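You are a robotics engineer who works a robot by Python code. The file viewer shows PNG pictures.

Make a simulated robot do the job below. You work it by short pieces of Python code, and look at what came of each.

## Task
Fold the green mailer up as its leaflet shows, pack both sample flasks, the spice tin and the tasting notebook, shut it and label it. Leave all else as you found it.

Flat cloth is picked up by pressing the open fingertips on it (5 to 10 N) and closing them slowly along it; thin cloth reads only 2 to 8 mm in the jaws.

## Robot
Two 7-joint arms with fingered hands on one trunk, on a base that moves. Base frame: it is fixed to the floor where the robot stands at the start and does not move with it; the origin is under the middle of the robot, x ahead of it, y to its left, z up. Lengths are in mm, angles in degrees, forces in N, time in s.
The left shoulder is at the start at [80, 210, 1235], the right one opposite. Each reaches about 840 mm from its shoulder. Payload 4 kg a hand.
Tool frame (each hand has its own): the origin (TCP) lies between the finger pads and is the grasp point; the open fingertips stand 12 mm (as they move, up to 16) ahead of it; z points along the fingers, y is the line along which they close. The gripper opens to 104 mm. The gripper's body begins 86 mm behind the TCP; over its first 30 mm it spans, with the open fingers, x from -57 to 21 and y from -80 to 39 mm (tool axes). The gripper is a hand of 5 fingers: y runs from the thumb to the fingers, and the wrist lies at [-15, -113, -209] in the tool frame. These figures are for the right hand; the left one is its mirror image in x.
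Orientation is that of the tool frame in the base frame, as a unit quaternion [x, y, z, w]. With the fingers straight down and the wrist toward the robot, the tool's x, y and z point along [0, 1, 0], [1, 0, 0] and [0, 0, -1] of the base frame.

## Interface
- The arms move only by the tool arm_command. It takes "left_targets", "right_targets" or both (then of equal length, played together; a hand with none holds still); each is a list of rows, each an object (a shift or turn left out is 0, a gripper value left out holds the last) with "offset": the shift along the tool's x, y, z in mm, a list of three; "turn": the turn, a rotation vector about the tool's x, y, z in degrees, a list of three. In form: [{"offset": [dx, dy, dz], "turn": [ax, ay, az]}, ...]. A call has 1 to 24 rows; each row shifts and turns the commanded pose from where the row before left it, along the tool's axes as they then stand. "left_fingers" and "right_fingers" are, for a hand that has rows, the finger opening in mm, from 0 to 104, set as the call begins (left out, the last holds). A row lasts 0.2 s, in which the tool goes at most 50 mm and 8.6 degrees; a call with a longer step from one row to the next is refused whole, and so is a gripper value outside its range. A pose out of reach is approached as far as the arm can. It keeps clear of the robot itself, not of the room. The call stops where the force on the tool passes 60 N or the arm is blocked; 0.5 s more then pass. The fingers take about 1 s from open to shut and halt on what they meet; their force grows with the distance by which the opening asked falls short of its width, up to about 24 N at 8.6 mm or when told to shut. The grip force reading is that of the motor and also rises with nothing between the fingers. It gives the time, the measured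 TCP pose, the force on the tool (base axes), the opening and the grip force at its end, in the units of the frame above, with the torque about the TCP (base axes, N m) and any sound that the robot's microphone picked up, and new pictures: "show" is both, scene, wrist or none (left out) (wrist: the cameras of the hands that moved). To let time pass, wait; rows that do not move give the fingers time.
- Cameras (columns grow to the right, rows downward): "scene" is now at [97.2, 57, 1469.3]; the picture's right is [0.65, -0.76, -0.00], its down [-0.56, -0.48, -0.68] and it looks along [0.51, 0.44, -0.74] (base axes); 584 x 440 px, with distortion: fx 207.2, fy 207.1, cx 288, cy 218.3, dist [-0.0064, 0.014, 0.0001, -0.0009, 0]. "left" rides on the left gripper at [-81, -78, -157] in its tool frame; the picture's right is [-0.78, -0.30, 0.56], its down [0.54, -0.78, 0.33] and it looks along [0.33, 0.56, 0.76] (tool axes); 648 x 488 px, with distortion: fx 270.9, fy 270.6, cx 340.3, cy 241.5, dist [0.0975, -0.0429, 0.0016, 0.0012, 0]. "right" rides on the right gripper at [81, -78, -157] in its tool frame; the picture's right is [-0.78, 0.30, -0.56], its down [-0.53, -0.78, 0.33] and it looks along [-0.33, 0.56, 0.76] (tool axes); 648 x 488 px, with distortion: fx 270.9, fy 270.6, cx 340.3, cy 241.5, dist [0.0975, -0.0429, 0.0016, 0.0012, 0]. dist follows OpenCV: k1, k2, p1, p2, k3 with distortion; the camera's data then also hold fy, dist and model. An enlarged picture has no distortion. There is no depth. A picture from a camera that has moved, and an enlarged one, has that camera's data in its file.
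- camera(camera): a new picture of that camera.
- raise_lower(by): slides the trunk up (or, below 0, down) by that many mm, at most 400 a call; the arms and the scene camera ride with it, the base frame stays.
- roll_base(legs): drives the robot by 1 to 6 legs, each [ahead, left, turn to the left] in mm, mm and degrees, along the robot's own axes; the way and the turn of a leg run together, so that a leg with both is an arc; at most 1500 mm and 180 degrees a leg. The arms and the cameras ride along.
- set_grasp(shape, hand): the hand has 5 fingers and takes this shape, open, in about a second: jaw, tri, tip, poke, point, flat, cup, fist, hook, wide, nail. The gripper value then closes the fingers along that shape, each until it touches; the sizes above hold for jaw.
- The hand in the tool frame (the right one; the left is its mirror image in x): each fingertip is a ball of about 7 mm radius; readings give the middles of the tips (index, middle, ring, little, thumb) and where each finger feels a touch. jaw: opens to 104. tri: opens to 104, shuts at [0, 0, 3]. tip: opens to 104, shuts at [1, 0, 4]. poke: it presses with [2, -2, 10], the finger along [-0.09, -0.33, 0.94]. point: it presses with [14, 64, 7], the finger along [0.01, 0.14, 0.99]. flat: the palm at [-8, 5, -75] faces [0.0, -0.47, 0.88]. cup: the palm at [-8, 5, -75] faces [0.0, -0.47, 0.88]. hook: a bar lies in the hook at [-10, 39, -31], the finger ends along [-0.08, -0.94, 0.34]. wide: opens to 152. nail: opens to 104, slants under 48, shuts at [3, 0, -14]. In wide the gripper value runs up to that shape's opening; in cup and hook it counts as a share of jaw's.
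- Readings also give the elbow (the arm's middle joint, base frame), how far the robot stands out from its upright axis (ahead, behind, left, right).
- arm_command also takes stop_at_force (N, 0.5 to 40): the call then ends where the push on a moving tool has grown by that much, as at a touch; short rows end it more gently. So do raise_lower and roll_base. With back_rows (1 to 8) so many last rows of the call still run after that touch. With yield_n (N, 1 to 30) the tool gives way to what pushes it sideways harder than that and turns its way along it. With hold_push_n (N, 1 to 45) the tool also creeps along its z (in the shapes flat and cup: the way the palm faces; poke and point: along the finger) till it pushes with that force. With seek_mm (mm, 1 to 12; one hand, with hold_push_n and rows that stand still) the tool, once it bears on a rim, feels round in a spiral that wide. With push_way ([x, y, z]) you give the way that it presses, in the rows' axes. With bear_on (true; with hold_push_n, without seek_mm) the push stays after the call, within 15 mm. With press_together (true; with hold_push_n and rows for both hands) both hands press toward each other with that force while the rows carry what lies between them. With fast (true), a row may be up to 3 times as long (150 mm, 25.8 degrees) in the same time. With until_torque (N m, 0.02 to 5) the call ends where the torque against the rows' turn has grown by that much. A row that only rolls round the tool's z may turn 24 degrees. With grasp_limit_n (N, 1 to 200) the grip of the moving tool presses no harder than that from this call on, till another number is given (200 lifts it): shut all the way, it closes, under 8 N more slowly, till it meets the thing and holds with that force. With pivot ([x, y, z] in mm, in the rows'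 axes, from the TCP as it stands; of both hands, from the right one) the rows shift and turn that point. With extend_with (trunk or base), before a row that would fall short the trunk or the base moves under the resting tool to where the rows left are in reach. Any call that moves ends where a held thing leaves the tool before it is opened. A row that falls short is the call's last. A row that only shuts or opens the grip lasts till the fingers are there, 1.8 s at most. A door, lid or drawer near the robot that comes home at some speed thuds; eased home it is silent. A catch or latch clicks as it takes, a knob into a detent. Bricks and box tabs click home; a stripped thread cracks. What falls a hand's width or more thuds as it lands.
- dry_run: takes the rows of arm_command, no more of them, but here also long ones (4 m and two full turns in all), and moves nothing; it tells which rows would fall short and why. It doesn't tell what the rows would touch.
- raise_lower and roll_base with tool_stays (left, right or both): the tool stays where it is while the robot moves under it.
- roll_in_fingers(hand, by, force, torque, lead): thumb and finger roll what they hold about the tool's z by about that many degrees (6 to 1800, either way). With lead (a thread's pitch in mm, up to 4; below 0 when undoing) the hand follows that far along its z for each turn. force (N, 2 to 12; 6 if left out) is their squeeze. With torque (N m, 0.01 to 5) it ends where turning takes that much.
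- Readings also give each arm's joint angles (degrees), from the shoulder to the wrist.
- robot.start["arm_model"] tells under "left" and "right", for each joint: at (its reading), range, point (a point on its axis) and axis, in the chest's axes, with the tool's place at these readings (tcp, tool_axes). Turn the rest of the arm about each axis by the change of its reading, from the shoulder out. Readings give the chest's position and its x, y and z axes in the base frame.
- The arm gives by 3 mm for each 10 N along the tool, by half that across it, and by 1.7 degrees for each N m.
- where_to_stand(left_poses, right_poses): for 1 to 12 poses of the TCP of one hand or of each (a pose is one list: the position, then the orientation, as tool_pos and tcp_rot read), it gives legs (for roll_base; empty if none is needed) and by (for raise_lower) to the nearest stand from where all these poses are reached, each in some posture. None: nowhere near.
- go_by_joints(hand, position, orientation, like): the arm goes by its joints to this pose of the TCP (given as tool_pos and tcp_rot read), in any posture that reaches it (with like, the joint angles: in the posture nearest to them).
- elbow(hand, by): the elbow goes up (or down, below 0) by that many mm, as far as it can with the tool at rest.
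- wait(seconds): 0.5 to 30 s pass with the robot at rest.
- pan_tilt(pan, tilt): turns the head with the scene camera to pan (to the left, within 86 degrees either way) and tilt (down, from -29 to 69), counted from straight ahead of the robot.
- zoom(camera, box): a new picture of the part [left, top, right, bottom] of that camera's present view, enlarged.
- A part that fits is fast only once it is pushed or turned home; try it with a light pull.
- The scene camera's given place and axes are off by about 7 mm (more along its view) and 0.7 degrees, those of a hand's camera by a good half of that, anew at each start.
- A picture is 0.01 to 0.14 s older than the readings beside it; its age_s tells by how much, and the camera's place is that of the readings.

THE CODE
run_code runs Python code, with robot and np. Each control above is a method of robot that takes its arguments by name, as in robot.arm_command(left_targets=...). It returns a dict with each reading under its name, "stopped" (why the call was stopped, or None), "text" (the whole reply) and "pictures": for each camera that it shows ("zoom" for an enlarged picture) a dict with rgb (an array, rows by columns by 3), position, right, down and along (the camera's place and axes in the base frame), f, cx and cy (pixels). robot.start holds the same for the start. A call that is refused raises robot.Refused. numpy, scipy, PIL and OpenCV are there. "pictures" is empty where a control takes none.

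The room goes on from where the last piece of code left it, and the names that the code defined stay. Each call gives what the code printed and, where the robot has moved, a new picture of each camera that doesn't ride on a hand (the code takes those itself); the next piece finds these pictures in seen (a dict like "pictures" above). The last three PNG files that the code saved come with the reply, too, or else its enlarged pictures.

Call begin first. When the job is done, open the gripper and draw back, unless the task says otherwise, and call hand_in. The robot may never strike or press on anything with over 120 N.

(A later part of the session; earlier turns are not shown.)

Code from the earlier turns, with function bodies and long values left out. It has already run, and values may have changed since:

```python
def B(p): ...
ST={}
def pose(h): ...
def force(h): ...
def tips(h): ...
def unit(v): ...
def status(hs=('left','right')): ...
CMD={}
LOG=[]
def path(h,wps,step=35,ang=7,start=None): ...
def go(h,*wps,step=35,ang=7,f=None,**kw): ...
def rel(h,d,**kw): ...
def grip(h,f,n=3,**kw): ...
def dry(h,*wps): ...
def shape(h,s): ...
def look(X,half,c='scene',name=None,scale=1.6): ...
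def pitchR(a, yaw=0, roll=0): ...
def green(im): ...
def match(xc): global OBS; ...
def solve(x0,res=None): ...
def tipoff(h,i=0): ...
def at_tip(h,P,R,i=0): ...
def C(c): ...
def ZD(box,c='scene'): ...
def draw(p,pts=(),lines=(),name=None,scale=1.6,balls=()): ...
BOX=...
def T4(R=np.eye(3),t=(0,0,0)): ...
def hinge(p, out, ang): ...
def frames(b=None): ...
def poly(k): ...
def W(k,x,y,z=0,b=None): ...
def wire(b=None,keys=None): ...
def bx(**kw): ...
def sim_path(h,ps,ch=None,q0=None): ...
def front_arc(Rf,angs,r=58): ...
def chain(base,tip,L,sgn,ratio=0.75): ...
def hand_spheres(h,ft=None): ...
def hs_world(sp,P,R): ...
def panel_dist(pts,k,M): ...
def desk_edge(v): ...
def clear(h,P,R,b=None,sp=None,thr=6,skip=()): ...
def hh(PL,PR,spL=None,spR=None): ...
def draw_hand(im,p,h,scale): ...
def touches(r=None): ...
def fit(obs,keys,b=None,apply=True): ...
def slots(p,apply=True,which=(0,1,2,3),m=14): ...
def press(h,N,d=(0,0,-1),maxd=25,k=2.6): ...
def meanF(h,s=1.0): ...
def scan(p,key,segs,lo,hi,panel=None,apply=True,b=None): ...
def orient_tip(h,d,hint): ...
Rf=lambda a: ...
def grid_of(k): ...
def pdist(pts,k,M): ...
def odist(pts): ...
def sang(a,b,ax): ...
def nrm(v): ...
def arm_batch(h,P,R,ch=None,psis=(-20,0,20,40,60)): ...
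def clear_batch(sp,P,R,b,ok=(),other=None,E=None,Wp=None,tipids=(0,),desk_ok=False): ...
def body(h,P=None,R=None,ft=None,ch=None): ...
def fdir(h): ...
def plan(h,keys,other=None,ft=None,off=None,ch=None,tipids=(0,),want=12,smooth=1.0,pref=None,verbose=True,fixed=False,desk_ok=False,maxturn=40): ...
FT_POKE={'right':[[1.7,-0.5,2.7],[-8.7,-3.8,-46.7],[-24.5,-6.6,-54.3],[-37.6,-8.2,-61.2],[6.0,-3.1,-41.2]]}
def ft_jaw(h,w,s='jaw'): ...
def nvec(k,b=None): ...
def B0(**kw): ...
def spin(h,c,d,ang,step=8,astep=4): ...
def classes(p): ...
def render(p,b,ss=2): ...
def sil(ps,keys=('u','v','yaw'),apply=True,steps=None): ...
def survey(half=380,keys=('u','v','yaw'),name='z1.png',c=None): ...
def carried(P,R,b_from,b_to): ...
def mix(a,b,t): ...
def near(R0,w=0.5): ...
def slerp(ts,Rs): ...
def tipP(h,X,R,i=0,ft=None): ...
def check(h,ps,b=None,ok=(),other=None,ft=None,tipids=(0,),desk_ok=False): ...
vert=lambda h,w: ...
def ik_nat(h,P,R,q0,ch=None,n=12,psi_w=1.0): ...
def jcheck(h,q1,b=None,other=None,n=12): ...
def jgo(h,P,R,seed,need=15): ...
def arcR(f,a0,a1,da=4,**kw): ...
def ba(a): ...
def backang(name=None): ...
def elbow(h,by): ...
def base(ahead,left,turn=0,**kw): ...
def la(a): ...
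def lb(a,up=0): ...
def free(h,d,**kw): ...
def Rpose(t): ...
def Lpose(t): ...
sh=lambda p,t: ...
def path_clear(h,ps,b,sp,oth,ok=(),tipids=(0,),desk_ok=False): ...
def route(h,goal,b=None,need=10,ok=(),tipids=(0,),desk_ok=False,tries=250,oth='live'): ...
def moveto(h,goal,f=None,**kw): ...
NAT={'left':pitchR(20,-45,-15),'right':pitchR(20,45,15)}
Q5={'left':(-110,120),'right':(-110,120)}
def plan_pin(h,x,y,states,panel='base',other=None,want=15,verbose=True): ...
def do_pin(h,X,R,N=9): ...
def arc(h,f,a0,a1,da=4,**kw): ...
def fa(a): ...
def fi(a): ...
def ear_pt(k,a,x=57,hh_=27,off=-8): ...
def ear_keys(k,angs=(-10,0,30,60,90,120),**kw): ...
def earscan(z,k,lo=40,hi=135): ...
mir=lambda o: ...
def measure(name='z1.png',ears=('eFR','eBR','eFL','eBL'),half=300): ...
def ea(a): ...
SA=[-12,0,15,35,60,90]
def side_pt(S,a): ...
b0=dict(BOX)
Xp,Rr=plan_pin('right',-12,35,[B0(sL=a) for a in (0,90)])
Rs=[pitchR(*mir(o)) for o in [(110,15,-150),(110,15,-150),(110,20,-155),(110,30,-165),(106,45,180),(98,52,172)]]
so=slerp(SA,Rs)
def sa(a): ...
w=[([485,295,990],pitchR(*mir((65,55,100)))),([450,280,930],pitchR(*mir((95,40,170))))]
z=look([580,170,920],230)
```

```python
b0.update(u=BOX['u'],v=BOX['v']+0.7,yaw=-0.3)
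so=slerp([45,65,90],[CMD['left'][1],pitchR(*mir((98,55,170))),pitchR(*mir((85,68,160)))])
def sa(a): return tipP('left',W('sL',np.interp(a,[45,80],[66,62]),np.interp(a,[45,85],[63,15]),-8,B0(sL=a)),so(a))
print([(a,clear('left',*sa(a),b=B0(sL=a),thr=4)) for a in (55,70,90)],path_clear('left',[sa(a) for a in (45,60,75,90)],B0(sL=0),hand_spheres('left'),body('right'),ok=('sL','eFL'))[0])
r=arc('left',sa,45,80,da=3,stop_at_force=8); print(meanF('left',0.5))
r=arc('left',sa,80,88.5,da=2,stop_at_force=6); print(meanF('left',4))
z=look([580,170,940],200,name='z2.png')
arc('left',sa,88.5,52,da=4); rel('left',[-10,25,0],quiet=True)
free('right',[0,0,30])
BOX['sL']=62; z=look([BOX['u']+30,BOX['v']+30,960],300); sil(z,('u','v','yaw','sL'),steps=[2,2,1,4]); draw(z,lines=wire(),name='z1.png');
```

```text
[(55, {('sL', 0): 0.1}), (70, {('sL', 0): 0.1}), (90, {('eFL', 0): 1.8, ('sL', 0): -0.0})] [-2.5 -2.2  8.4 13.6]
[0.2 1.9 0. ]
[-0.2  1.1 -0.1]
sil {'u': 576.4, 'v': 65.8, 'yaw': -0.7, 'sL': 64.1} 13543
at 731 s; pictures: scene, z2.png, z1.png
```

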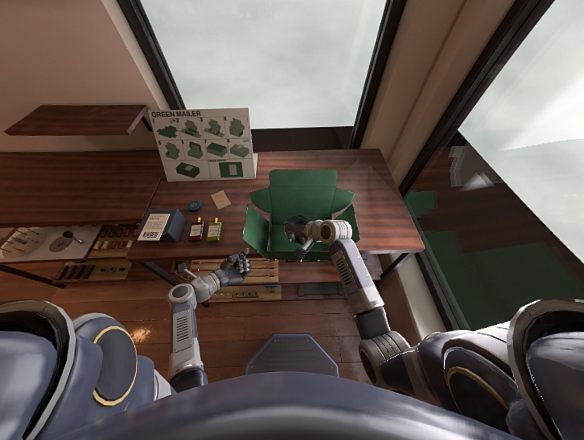

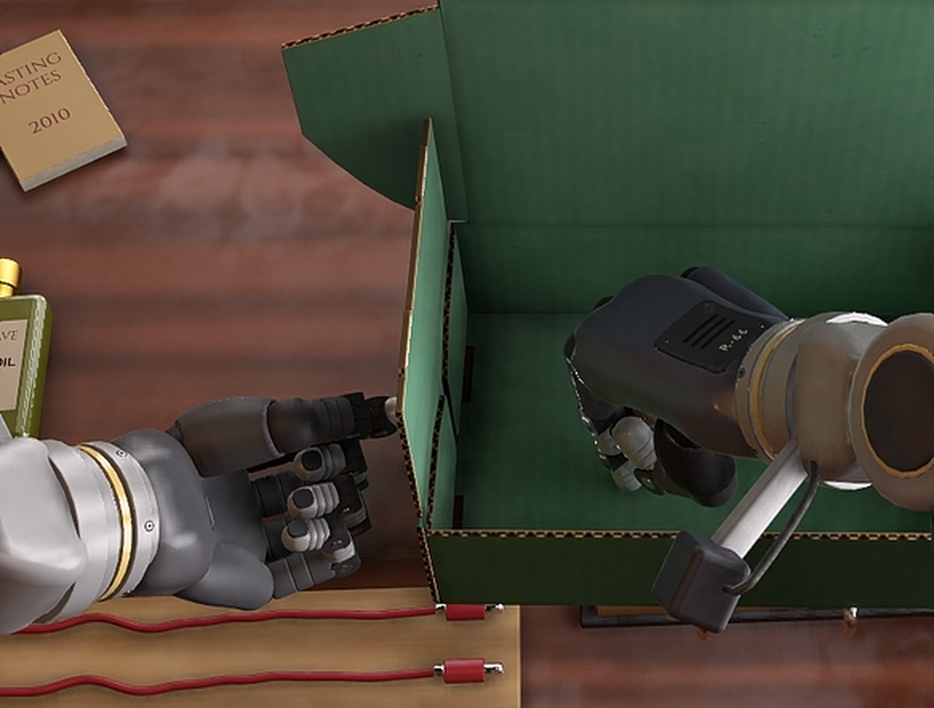

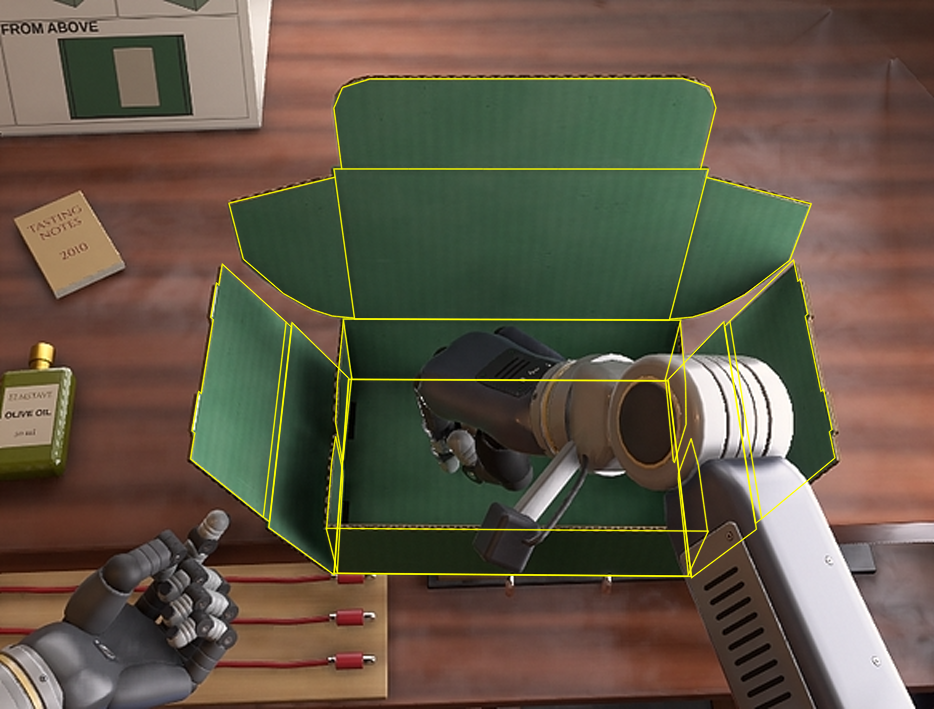

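```python
z=measure(); b0=dict(BOX)
def rollb(S,t):
    # t<0: the outer wall still leans out by -t; t>0: the upper panel is turned by t
    return B0(**{'s'+S:90+min(t,0),'b1'+S:max(t,0)/2,'b2'+S:max(t,0)/2})
RT=[-36,-26,0,30,60,90,120]
Xp,Rr=plan_pin('right',0,-35,[rollb('L',t) for t in (0,60,90,120)])
oth=body('right',*tipP('right',Xp,Rr),FT_POKE['right'])
keys=[(W('b2L',54,0,-8,rollb('L',t)),rollb('L',max(t,-26)),('b2L',),nvec('b2L',rollb('L',t))) for t in RT]
Rs=plan('left',keys,other=oth,ft=FT_POKE['left'],q5=Q5['left'],want=10,pref=near(NAT['left'],0.1))
```

```text
sil {'u': 576.6, 'v': 65.9, 'yaw': -0.7} 13434
slots: only [((41, 112), (40.333333333333336, 113.0), 0.97)]
scan front 87.0 score 23.6 median 4.7
scan back 89.5 score 13.8 median 1.6
scan eFR 73.5 score 12.0 median 7.6
scan eBR 98.0 score 17.3 median 12.4
scan eFL 88.0 score 26.7 median 4.6
scan eBL 87.0 score 22.1 median 5.2
cost 0.2
   [576.  31. 869.] (10, 30, 0) clr 17.1 arm 0.0 q [ 19. -53. -29.] E [ 160.  -96. 1028.]
cost 2.9
   [579. 271. 967.] (70, -75, -75) clr 34.1 arm 0.2 q [ 91. -61. -27.] E [ 146.  337. 1029.]
   [579. 251. 980.] (70, -75, -75) clr 10.3 arm 0.2 q [ 88. -58. -24.] E [ 139.  332. 1029.]
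   [578. 192. 998.] (60, -75, -75) clr 14.0 arm 0.1 q [ 66. -51.  -8.] E [ 128.  321. 1030.]
   [578. 162. 994.] (50, -75, -75) clr 15.9 arm 0.0 q [ 45. -51.   5.] E [ 134.  316. 1029.]
   [577. 137. 977.] (30, -75, -75) clr 16.0 arm 0.0 q [ 12. -61.  19.] E [ 163.  300. 1028.]
   [577. 125. 950.] (20, -60, -60) clr 16.1 arm 0.0 q [ -6. -59.  24.] E [ 160.  290. 1029.]
   [577. 127. 920.] (10, -60, -60) clr 12.2 arm 0.0 q [-14. -65.  25.] E [ 178.  278. 1030.]
at 731 s; pictures: z1.png
```

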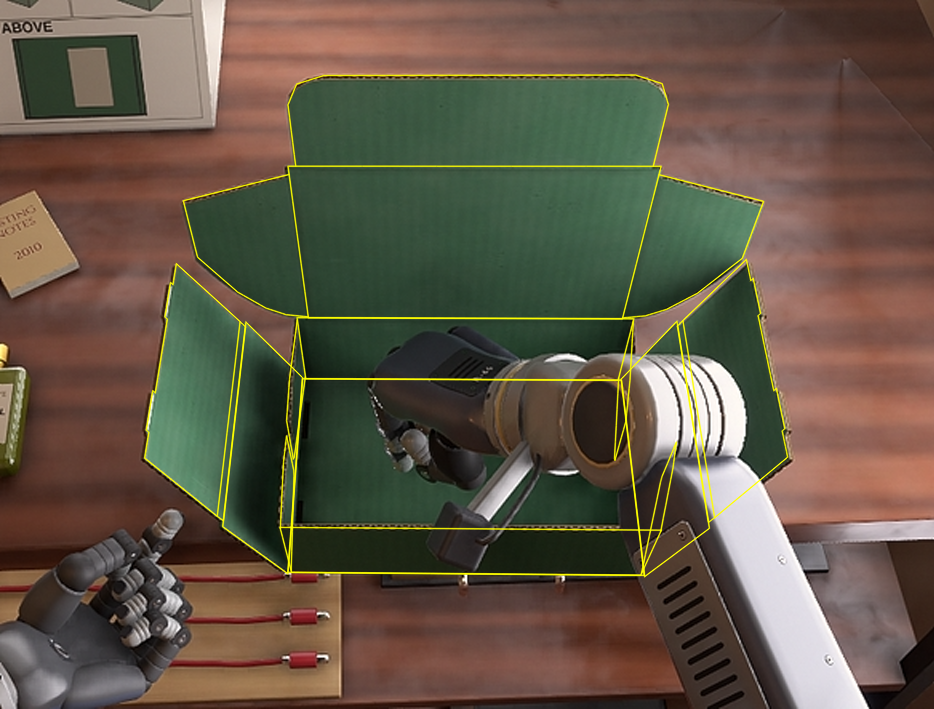

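```python
BOX.update(eFR=90,eBR=91); b0=dict(BOX)
do_pin('right',Xp,Rr,13)
so=slerp(RT,Rs)
def ra(t): return tipP('left',W('b2L',54,0,-8,rollb('L',t)),so(t))
go('left',(CMD['left'][0]+[-10,40,40],pitchR(*mir((80,65,120)))),quiet=True)
moveto('left',ra(-36)); status()
r=arc('left',ra,-36,0,da=3,stop_at_force=9); print(meanF('left',0.5))
r=arc('left',ra,0,45,da=4,stop_at_force=9); print(meanF('left',0.5),force('right'),tips('left')[0],ra(45)[0])
BOX.update(rollb('L',45)); z=look([560,150,940],150); draw(z,lines=wire(None,['base','sL','b1L','b2L']),name='z1.png')
z2=look(W('sL',77,60,0),70,'right',name='z2.png')
```

```text
STOPPED: stopped in row 6 (right hand): the force on the tool changed by as much as was asked; the commanded pose now lies on the row's line, as far along as the tool got
press right 13.0 [577.   27.9 873.1] [577.   26.9 864.7]
L p [580.6 272.6 969.5] z [0.24, -0.91, -0.35] y [0.96, 0.16, 0.24] F [ 0.  -0.5 -0.3] w 0.0 g 0.2 poke q [20, 2, 8, 79, 85, -66, -31] elb [ 158.  308. 1028.]
R p [576.5  27.7 873.3] z [0.16, 0.09, -0.98] y [0.85, 0.49, 0.19] F [-1.6 -2.5 12.6] w 0.0 g 0.1 poke q [-10, 2, 2, 90, 21, -48, -29] elb [ 158. -105. 1028.]
[ 0.8  0.8 -0.8]
[0.6 0.2 1.1] [ 0.8  0.5 11.2] [573.3 148.8 992.4] [577.8 151.5 988.1]
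at 751 s; pictures: scene, z1.png, z2.png
```

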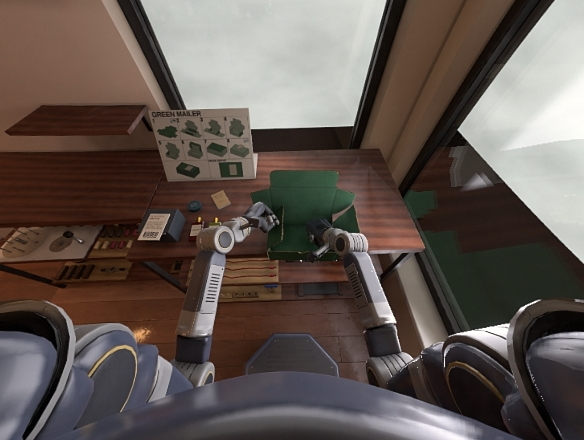

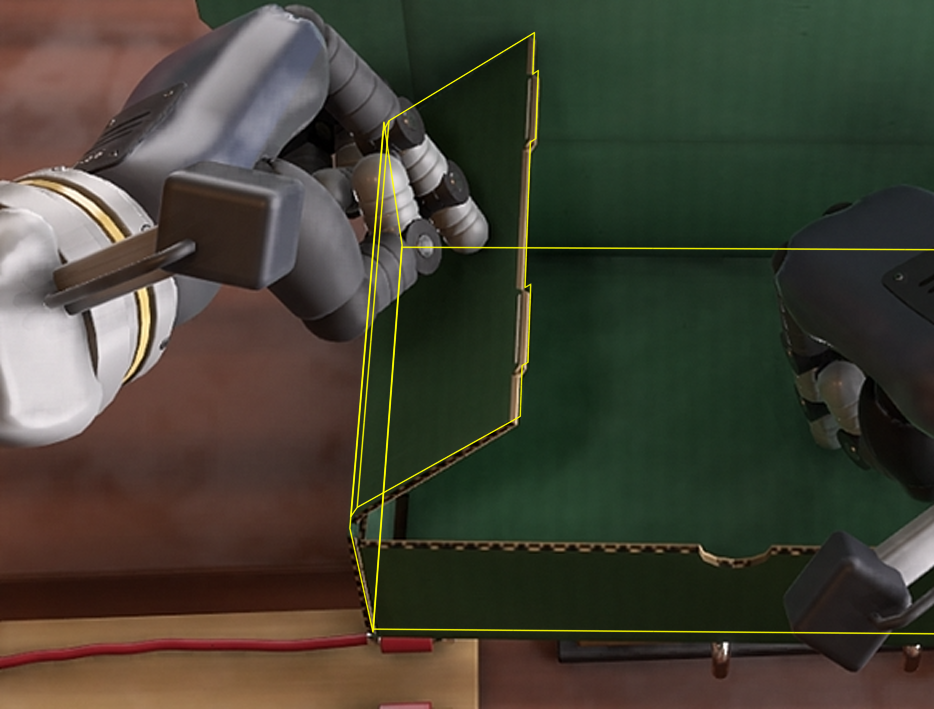

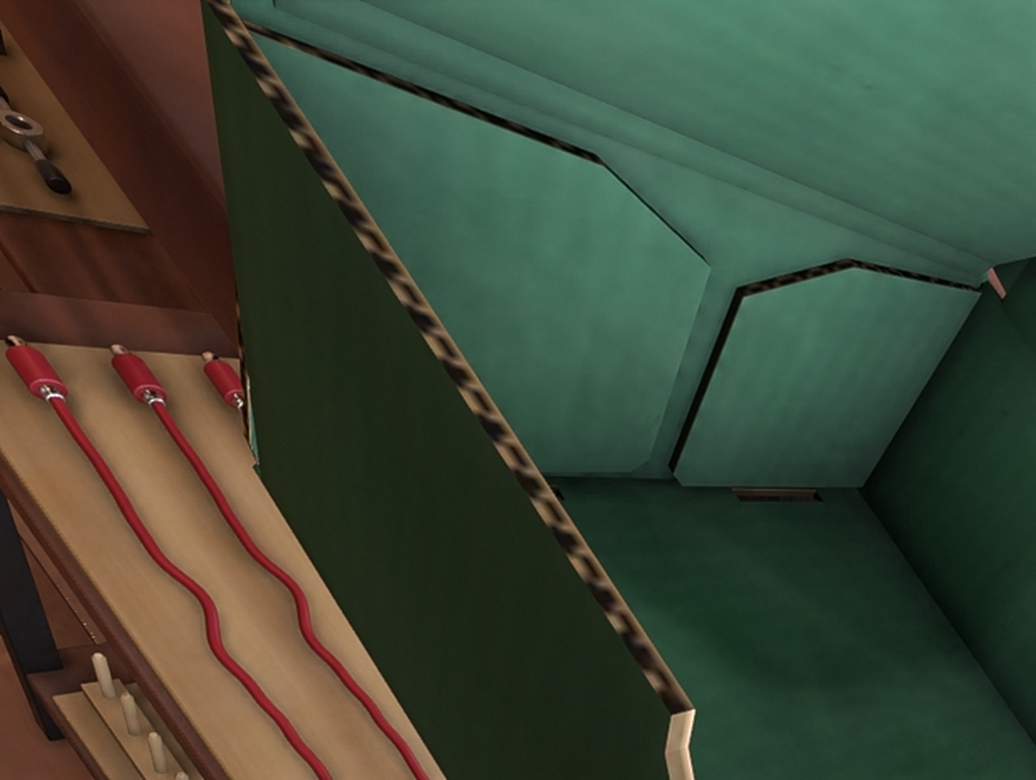

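```python
r=arc('left',ra,45,88,da=4,stop_at_force=7); print(meanF('left',0.5),tips('left')[0],ra(88)[0])
BOX.update(rollb('L',88)); z=look([560,150,930],130); draw(z,lines=wire(None,['base','sL','b1L','b2L']),name='z1.png')
if not r['stopped']:
    r=arc('left',ra,88,120,da=4,stop_at_force=7); print(meanF('left',0.5),tips('left')[0],ra(120)[0])
    BOX.update(rollb('L',120)); z=look([560,150,930],130); draw(z,lines=wire(None,['base','sL','b1L','b2L']),name='z2.png')
    z2=look(W('sL',60,30,20),90,'right',name='z3.png')
```

```text
[0.3 0.5 1.4] [568.6 123.1 957.4] [577.4 127.7 953.8]
[-0.2 -0.6  0.7] [579.7 125.6 923.1] [577.6 129.1 922.7]
at 756 s; pictures: scene, z1.png, z2.png, z3.png
```

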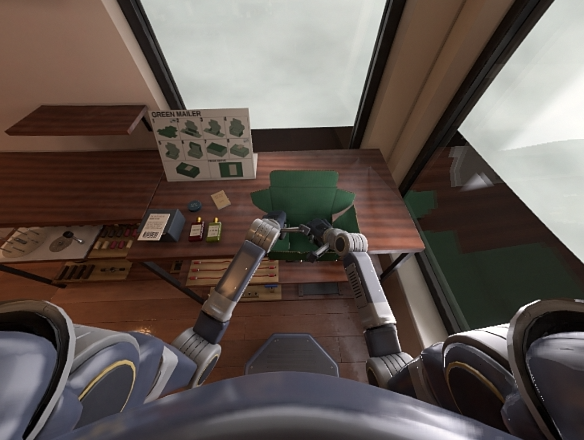

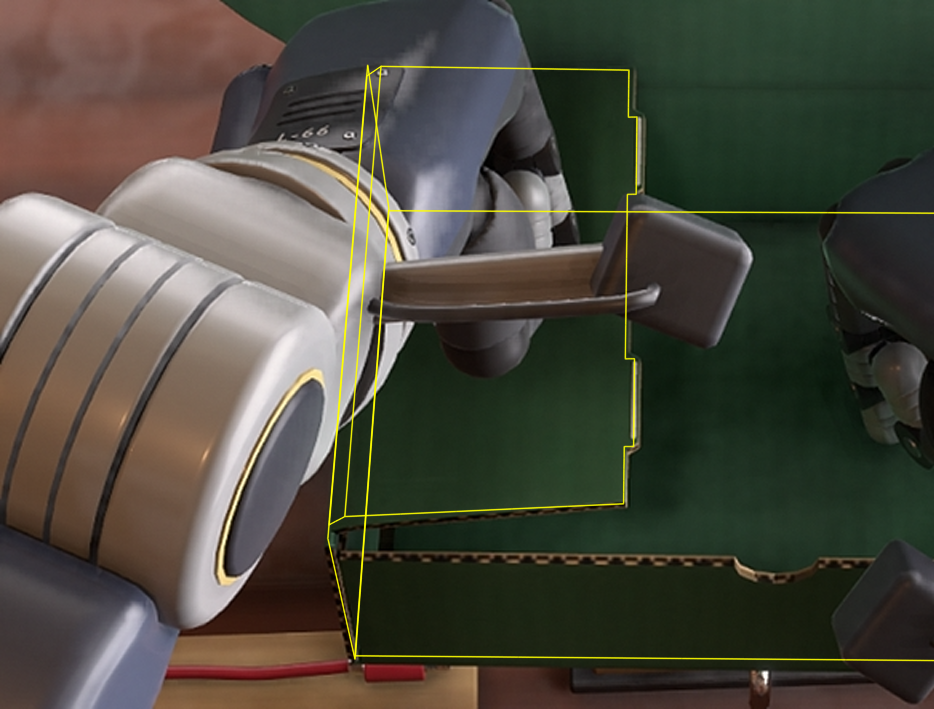

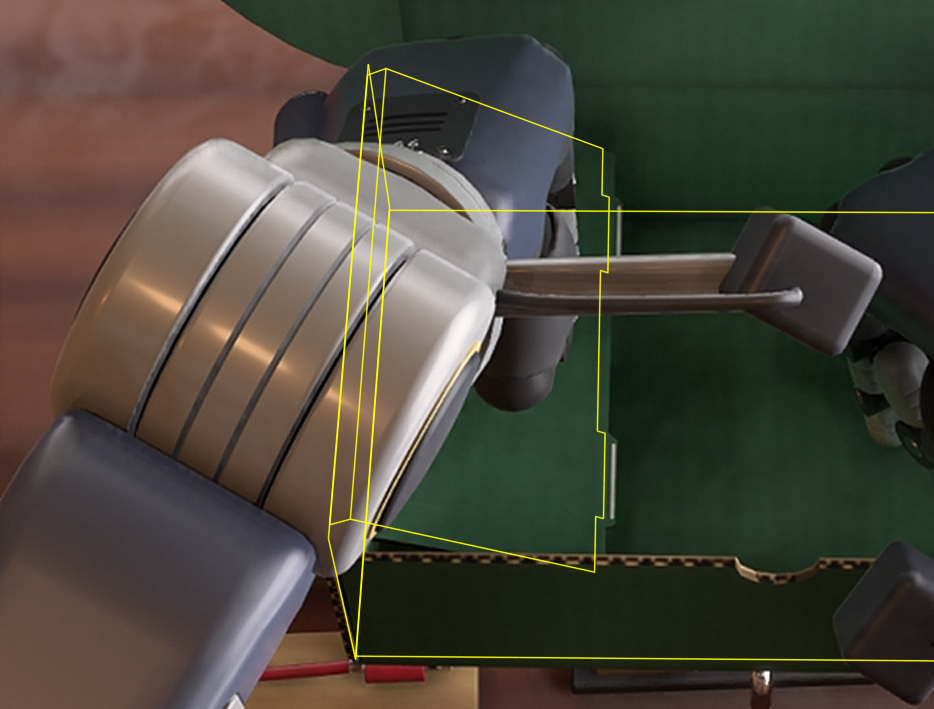

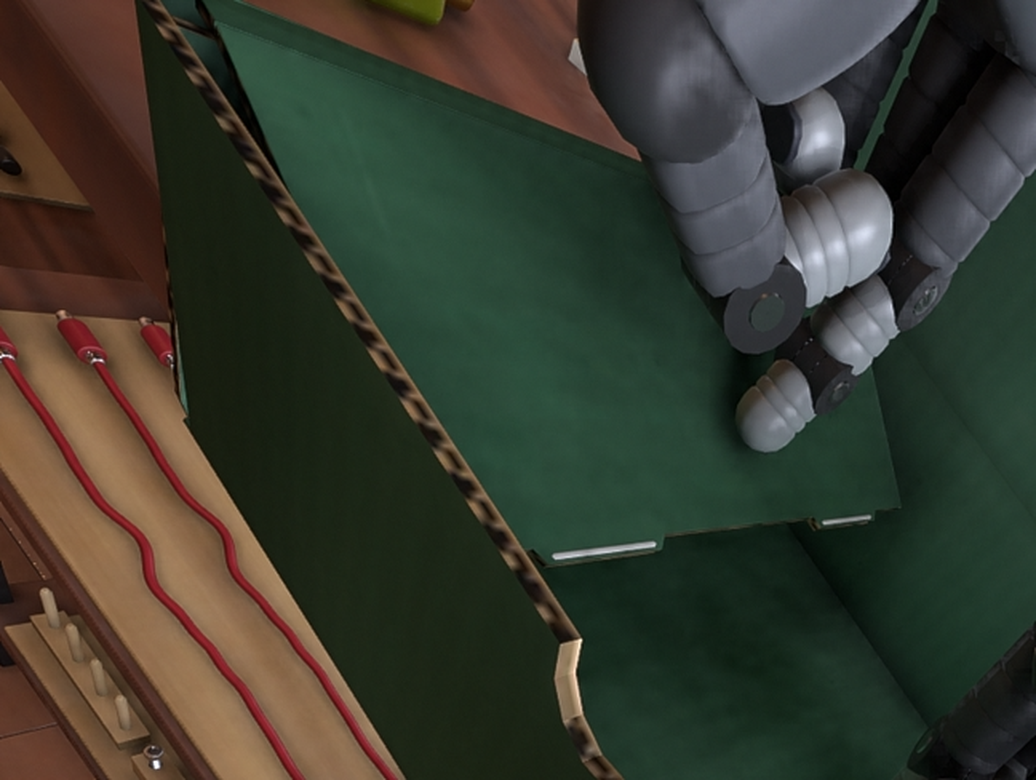

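```python
RT2=[110,120,140,160,180]
for yy in (45,-45):
    print('y',yy)
    Xb=W('sL',55,0,-8,rollb('L',150))
    Rb=plan('left',[(Xb,rollb('L',150),('sL','eFL','eBL','b2L'),(0,-1,0))],ft=FT_POKE['left'],q5=Q5['left'],want=12,pref=near(NAT['left'],0.1))[0]
    othb=body('left',*tipP('left',Xb,Rb),FT_POKE['left'])
    keys=[]
    for t in RT2:
        b=rollb('L',max(t,120)); y=yy if t<=120 else yy*(180-t)/60
        keys.append((W('b2L',52,y,-8,rollb('L',t)),b,('b2L','eFL','eBL','sL'),nvec('b2L',rollb('L',t)),body('left') if t<=120 else othb))
    Rs=plan('right',keys,ft=FT_POKE['right'],q5=Q5['right'],want=10,pref=near(NAT['right'],0.1))
```

```text
y 45
cost 0.3
   [578. 192. 915.] (70, -75, -120) clr 12.6 arm 0.0 q [ 46. -51.  44.] E [ 128.  318. 1029.]
cost 19.9
   [532. 127. 931.] (80, 105, 150) clr -2.5 arm 0.1 q [ 59. -74.  68.] E [ 225. -159. 1038.]
   [532. 129. 921.] (70, 105, 135) clr 0.2 arm 0.0 q [ 42. -75.  48.] E [ 192.  -95. 1028.]
   [547. 138. 905.] (60, 105, 135) clr 14.0 arm 0.0 q [ 29. -73.  51.] E [ 204.  -84. 1030.]
   [563. 152. 892.] (50, 105, 135) clr 15.0 arm 0.0 q [ 16. -73.  56.] E [ 219.  -68. 1034.]
   [578. 169. 885.] (50, 90, 120) clr 8.9 arm 0.0 q [ 10. -55.  60.] E [ 190.  -69. 1030.]
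y -45
cost 0.3
   [578. 192. 915.] (70, -75, -120) clr 12.6 arm 0.0 q [ 46. -51.  44.] E [ 128.  318. 1029.]
no pose for key 1 best clearance -4.0
at 756 s; pictures: none, as the robot has not moved
```

```python
so=slerp([120,140],[CMD['left'][1],pitchR(0,-60,-60)])
print(clear('left',*ra(140),b=rollb('L',140),thr=6),hh(ra(140),pose('right')))
r=arc('left',ra,120,140,da=4,stop_at_force=6); print(meanF('left',2)); z2=look(W('sL',60,30,20),90,'right',name='z3.png')
rel('left',[0,0,45],step=8,quiet=True); rel('left',[0,20,50],step=15,quiet=True)
go('left',([560,300,1010],pitchR(15,-80,-10)),quiet=True)
z=look([560,170,930],130,name='z1.png'); zr=look(W('sL',60,30,20),110,'right',name='z2.png'); status()
```

```text
{('sL', 13): 5.4, ('b1L', 12): 3.6, ('b1L', 13): 1.9, ('b2L', 10): 3.6, ('b2L', 0): 0.5, ('b2L', 12): 1.8, ('b2L', 13): 1.9} (26, 23, 23)
[-0.3 -1.6  2.2]
L p [ 560.5  299.  1013. ] z [0.04, -0.25, -0.97] y [0.33, -0.91, 0.25] F [0.9 1.2 0.2] w 0.0 g 0.1 poke q [24, 27, -3, 85, 56, -106, -70] elb [ 274.  365. 1053.]
R p [579.1  28.2 872.5] z [0.16, 0.09, -0.98] y [0.85, 0.49, 0.19] F [3.7 0.2 9.6] w 0.0 g 0.1 poke q [-10, 2, 2, 89, 21, -48, -29] elb [ 157. -105. 1028.]
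at 766 s; pictures: scene, z3.png, z1.png, z2.png
```

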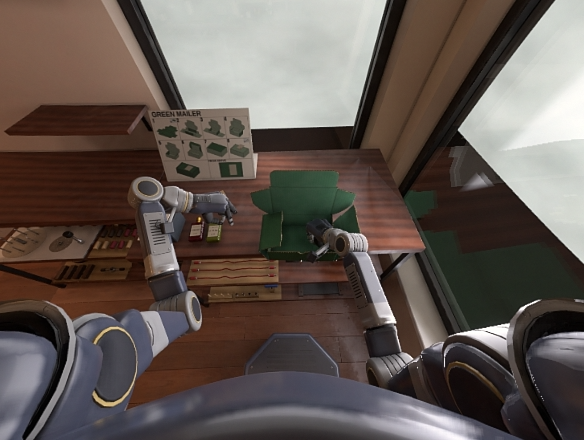

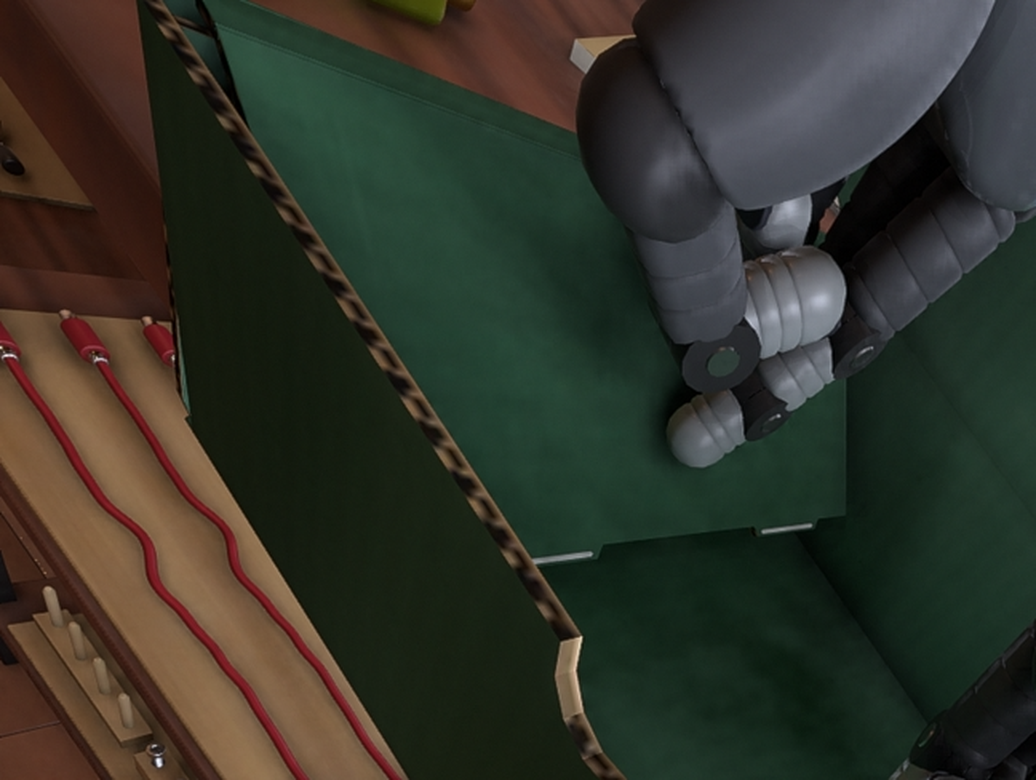

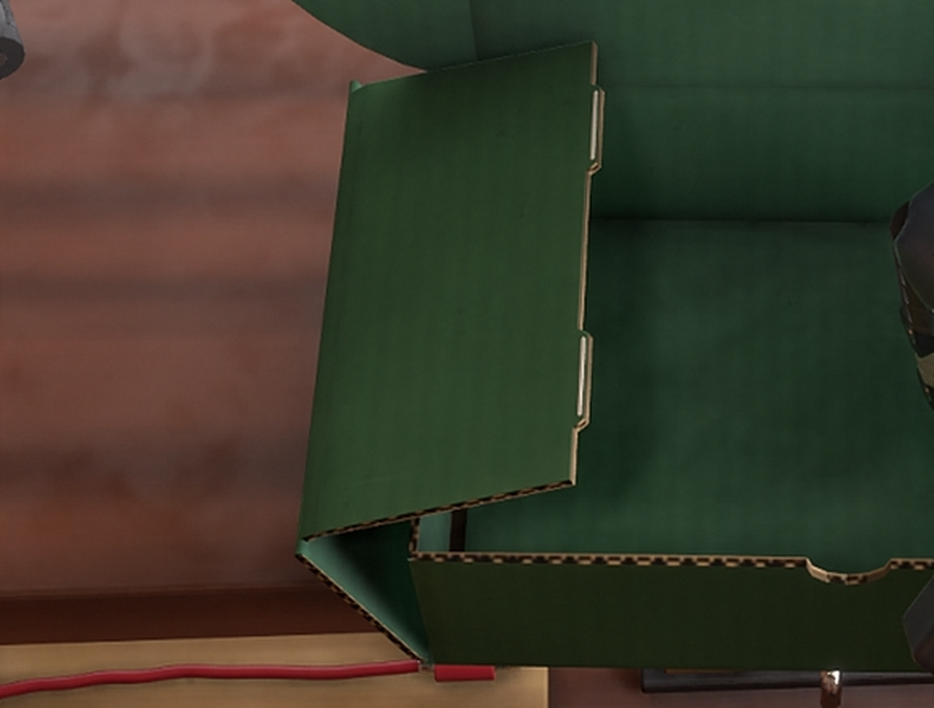

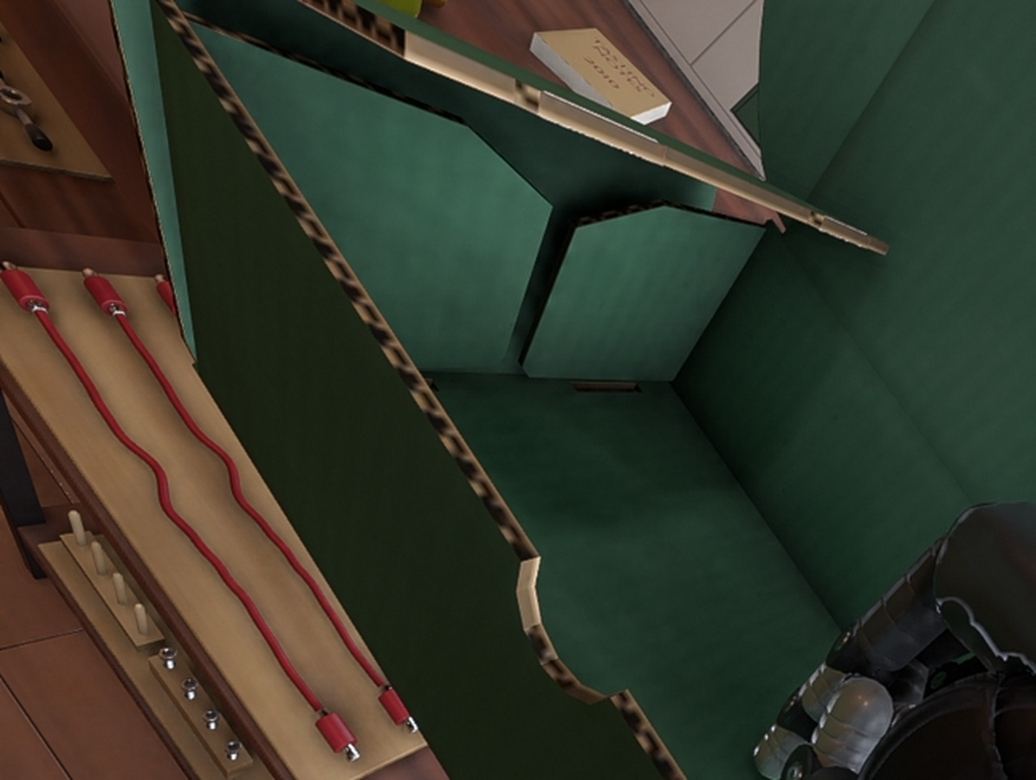

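```python
BOX.update(sL=66,b1L=45,b2L=45)
fit([(z,1.6,'b2L',73.5,71,573,483),(z,1.6,'b2L',73.5,-71,592,43),(z,1.6,'sL',77,78,296,552),(z,1.6,'sL',77,-78,352,82),(z,1.6,'b2L',0,74,304,540),(z,1.6,'sL',0,78,424,664),(z,1.6,'front',75,-115.3,412,556)],['u','v','sL','b1L','b2L','front'])
shape('left','jaw')
def pinch_pose(S,b,xf=52,xt=52,ymid=0,extra=0):
    """thumb on the outer wall, fingers on the inner panel"""
    h='left' if S=='L' else 'right'; sg=1 if S=='L' else -1
    T=W('s'+S,xt,sg*ymid,-8.5,b); Fp=W('b2'+S,xf,sg*ymid,-8.5,b); y=unit(Fp-T); w=np.linalg.norm(Fp-T)-14
    ax=frames(b)['base'][:3,0]; x=ax*(1 if h=='left' else -1); x=unit(x-y*(x@y)); R=np.stack([x,y,np.cross(x,y)],1)
    return ((T+Fp)/2-R[:,2]*3,R),w
b0=dict(BOX)
def st(S,s,t): return B0(**{'s'+S:s,'b1'+S:t/2,'b2'+S:t/2})
for s_,t,xf,xt in ((66,88,52,45),(80,92,52,48),(90,105,52,50),(90,125,52,52),(90,145,50,52),(90,165,46,48),(90,180,42,42)):
    b=st('L',s_,t); (P,R),w=pinch_pose('L',b,xf,xt,8); sp=hand_spheres('left',ft_jaw('left',w))
    print(s_,t,P,round(w),R[:,2].round(2).tolist(),{k:v for k,v in clear('left',P,R,b,sp,thr=3).items() if k[1]>4},hh((P,R),pose('right'),sp),arm_batch('left',P[None],R[None])[3].round())
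```

```text
fit {'u': 573.9, 'v': 65.4, 'sL': 69.0, 'b1L': 51.2, 'b2L': 42.4, 'front': 88.2} res [0.6 0.7 1.  1.  2.6 1.3 0.7]
66 88 [567.4 191.8 933.9] 66 [-0.01, -0.87, -0.5] {} (109, 1, 20) [[ 110. -102. -117.]]
80 92 [567.2 173.1 933.6] 63 [-0.01, -0.66, -0.75] {} (82, 11, 20) [[ 96. -90. -99.]]
90 105 [567.1 159.7 925.7] 57 [-0.0, -0.36, -0.93] {} (57, 11, 20) [[ 74. -86. -83.]]
90 125 [567.1 161.  917.6] 48 [-0.0, -0.08, -1.0] {} (50, 11, 20) [[ 56. -89. -73.]]
90 145 [567.1 165.9 910.4] 37 [0.0, 0.18, -0.98] {('eFL', 14): 2.6, ('sL', 14): 2.7} (50, 11, 10) [[ 40. -94. -66.]]
90 165 [567.2 173.1 904.7] 23 [0.0, 0.33, -0.94] {('eFL', 14): 2.0, ('sL', 14): 2.1} (56, 20, 20) [[ 30. -97. -64.]]
90 180 [567.3 179.  901.4] 11 [0.0, 0.28, -0.96] {('eFL', 14): 2.7, ('sL', 14): 2.8} (65, 20, 20) [[ 33. -95. -66.]]
at 767 s; pictures: scene
```

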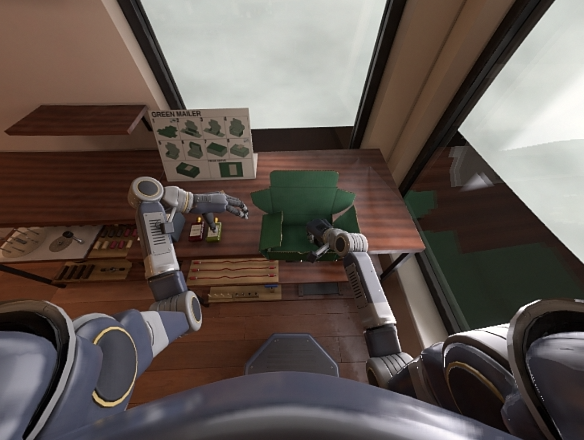

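```python
b0=dict(BOX)
def thumb_pose(S,s_,xt,pitch,w,ymid=8):
    h='left' if S=='L' else 'right'; sg=1 if S=='L' else -1
    R=pitchR(pitch,BOX['yaw']-90*sg); return tipP(h,W('s'+S,xt,sg*ymid,-8.5,B0(**{'s'+S:s_})),R,4,ft_jaw(h,w))
wA=66; sp=hand_spheres('left',ft_jaw('left',wA))
for s_ in (55,69,80,90):
    pp=thumb_pose('L',s_,66,36,wA); print(s_,clear('left',*pp,st('L',max(s_,69),94),sp,thr=6),hh(pp,pose('right'),sp),path_clear('left',[pp],bx(sL=0,b1L=0,b2L=0),sp,None)[0])
grip('left',wA,n=3,quiet=True)
moveto('left',thumb_pose('L',55,66,36,wA))
r=arc('left',lambda s_:thumb_pose('L',s_,66,36,wA),55,89,da=4,stop_at_force=8); print(force('left'))
z2=look(W('sL',60,30,20,B0(sL=90)),110,'right',name='z2.png')
def pinch_steps(S,ts_,xf,xt):
    h='left' if S=='L' else 'right'
    for t in ts_:
        pp,w=pinch_pose(S,st(S,90,t),xf(t),xt(t),8)
        r=go(h,pp,f=float(max(w,0)),step=5,ang=4,quiet=True)
        print(t,'w',round(w,1),ST[h+'_width'],'g',ST[h+'_grasp_force'],'F',force(h),{k:v for k,v in r.items() if 'sound' in k or 'heard' in k})
        if r['stopped']: break
xf=lambda t:np.interp(t,[100,145,180],[52,51,44]); xt=lambda t:np.interp(t,[100,145,180],[63,55,42])
pinch_steps('L',[100,112,124,135,145],xf,xt)
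z2=look(W('sL',50,30,20,B0(sL=90)),110,'right',name='z3.png'); status()
```

```text
55 {('b2L', 10): 1.9, ('b2L', 0): -4.0, ('b2L', 11): 0.7, ('b2L', 1): -4.9, ('b2L', 12): 4.9, ('b2L', 2): -1.2} (101, 11, 20) [25.]
69 {('sL', 14): 3.6, ('sL', 4): 0.5, ('b1L', 14): 5.1, ('b1L', 4): 5.9, ('b2L', 0): 1.1, ('b2L', 11): 5.8, ('b2L', 1): 0.2, ('b2L', 2): 3.9} (90, 11, 20) [23.]
80 {('sL', 14): 4.5, ('sL', 4): 0.5, ('b1L', 4): 5.9} (79, 1, 20) [11.6]
90 {('eFL', 4): 2.3, ('sL', 14): 5.1, ('sL', 4): 0.5, ('b1L', 4): 5.9} (68, 1, 20) [1.7]
[ 0.5  0.7 -0.4]
100 w 54.6 54.2 g 0.1 F [ 0.2  0.2 -0.4] {}
112 w 51.7 47.7 g 1.1 F [0.1 2.  1.7] {}
124 w 47.8 48.0 g 0.0 F [-0.3  0.4  0.9] {}
135 w 43.4 37.6 g 3.5 F [-0.   4.8  3.3] {}
145 w 38.7 38.4 g 0.0 F [-0.3 -0.6  3.1] {}
L p [567.1 164.  916.9] z [0.0, 0.25, -0.97] y [-0.01, -0.97, -0.25] F [-0.3 -0.6  3.1] w 38.4 g 0.0 jaw q [3, 33, -24, 72, 34, -93, -67] elb [ 313.  331. 1068.]
R p [576.3  28.7 870.9] z [0.16, 0.1, -0.98] y [0.85, 0.49, 0.19] F [-0.6  0.2 10.6] w 0.0 g 0.1 poke q [-10, 2, 2, 89, 21, -48, -29] elb [ 157. -105. 1028.]
at 779 s; pictures: scene, z2.png, z3.png
```

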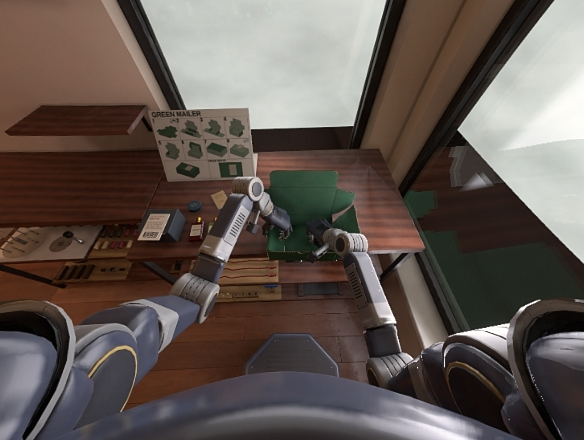

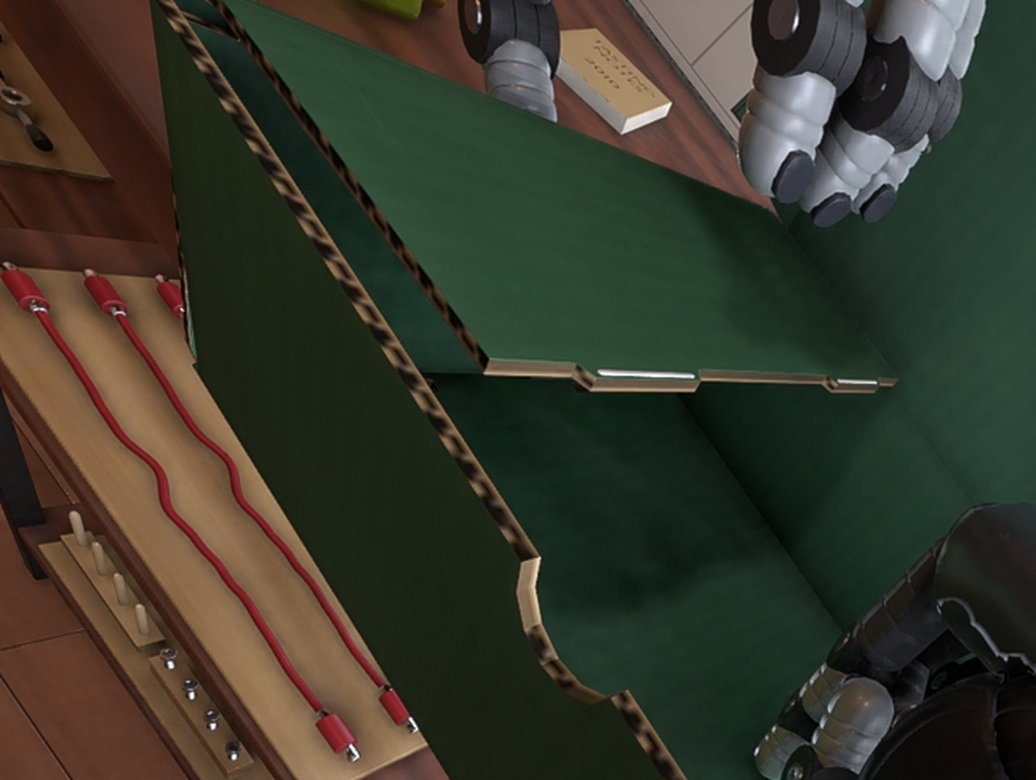

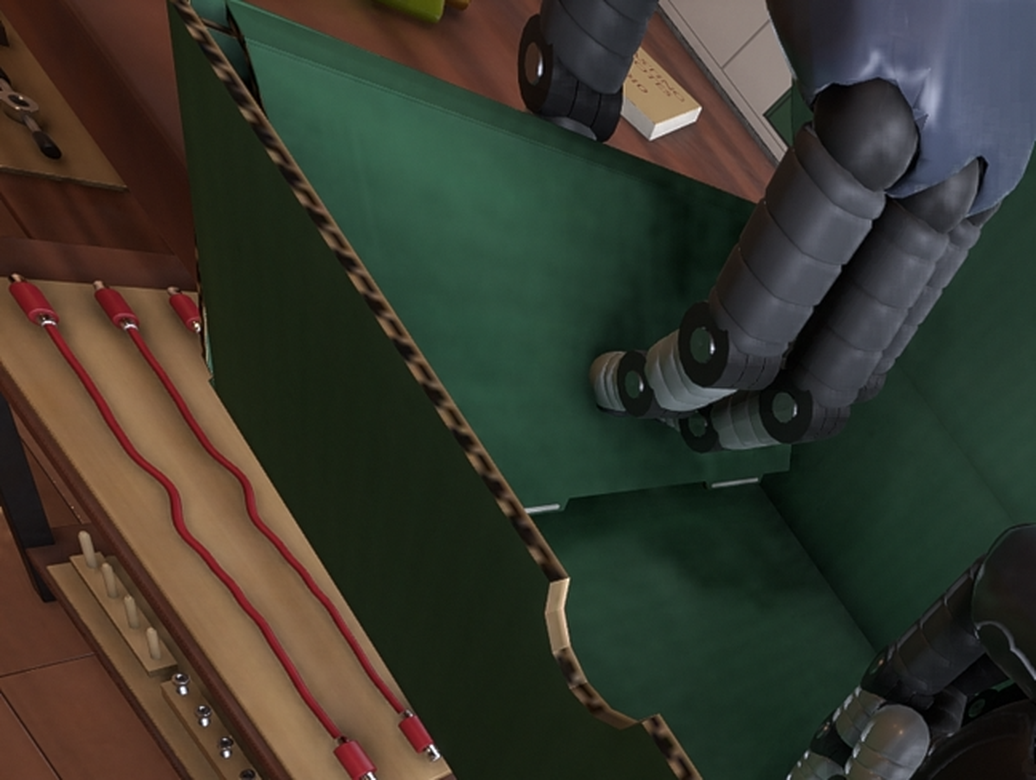

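```python
n0=len(LOG)
pinch_steps('L',[154,162,169,175],xf,xt)
z2=look(W('sL',40,20,20,B0(sL=90)),90,'right',name='z2.png'); print(tips('left'))
print([l for t in LOG[n0:] for l in t.split('\n') if 'sound' in l or 'click' in l or 'heard' in l])
```

```text
154 w 32.3 33.8 g 7.7 F [0.9 0.1 2. ] {}
162 w 26.2 27.5 g 8.4 F [-0.1  2.5  3.7] {}
169 w 20.5 26.0 g 14.1 F [0.8 0.4 7.2] {}
175 w 15.6 26.0 g 14.0 F [ 0.2 -4.   9.4] {}
[[560.9 157.4 899. ]
 [577.8 155.6 898.2]
 [594.9 157.  901.4]
 [610.5 150.7 912.8]
 [568.2 190.8 912.3]]
[]
at 782 s; pictures: scene, z2.png
```

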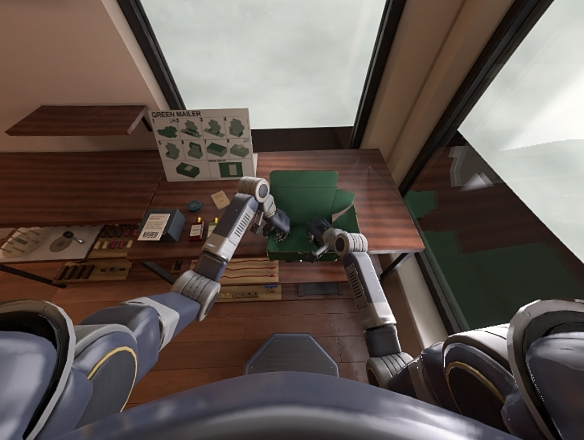

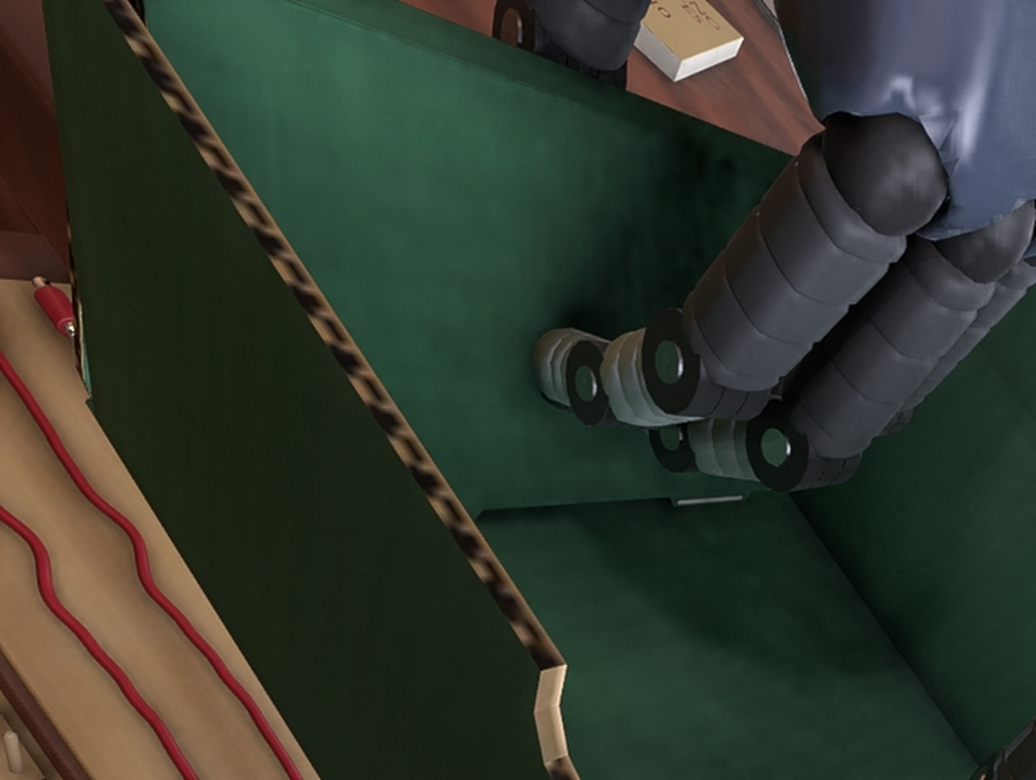

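```python
rel('left',[0,0,4],step=2,quiet=True); print(meanF('left',0.6),ST['left_width'],ST['left_grasp_force'],tips('left')[[0,1,4]])
za=look([615,160,865],35,'right',name='z1.png'); zb=look(W('sL',77,76,3,B0(sL=90)),35,'scene',name='z2.png'); zc=look(W('sL',74,70,3,B0(sL=90)),40,'left',name='z3.png')
```

```text
[ 1.6 -4.1  3.3] 25.4 13.6 [[560.  158.4 900.9]
 [576.8 156.6 900.1]
 [567.3 191.7 914.2]]
at 783 s; pictures: scene, z1.png, z2.png, z3.png
```

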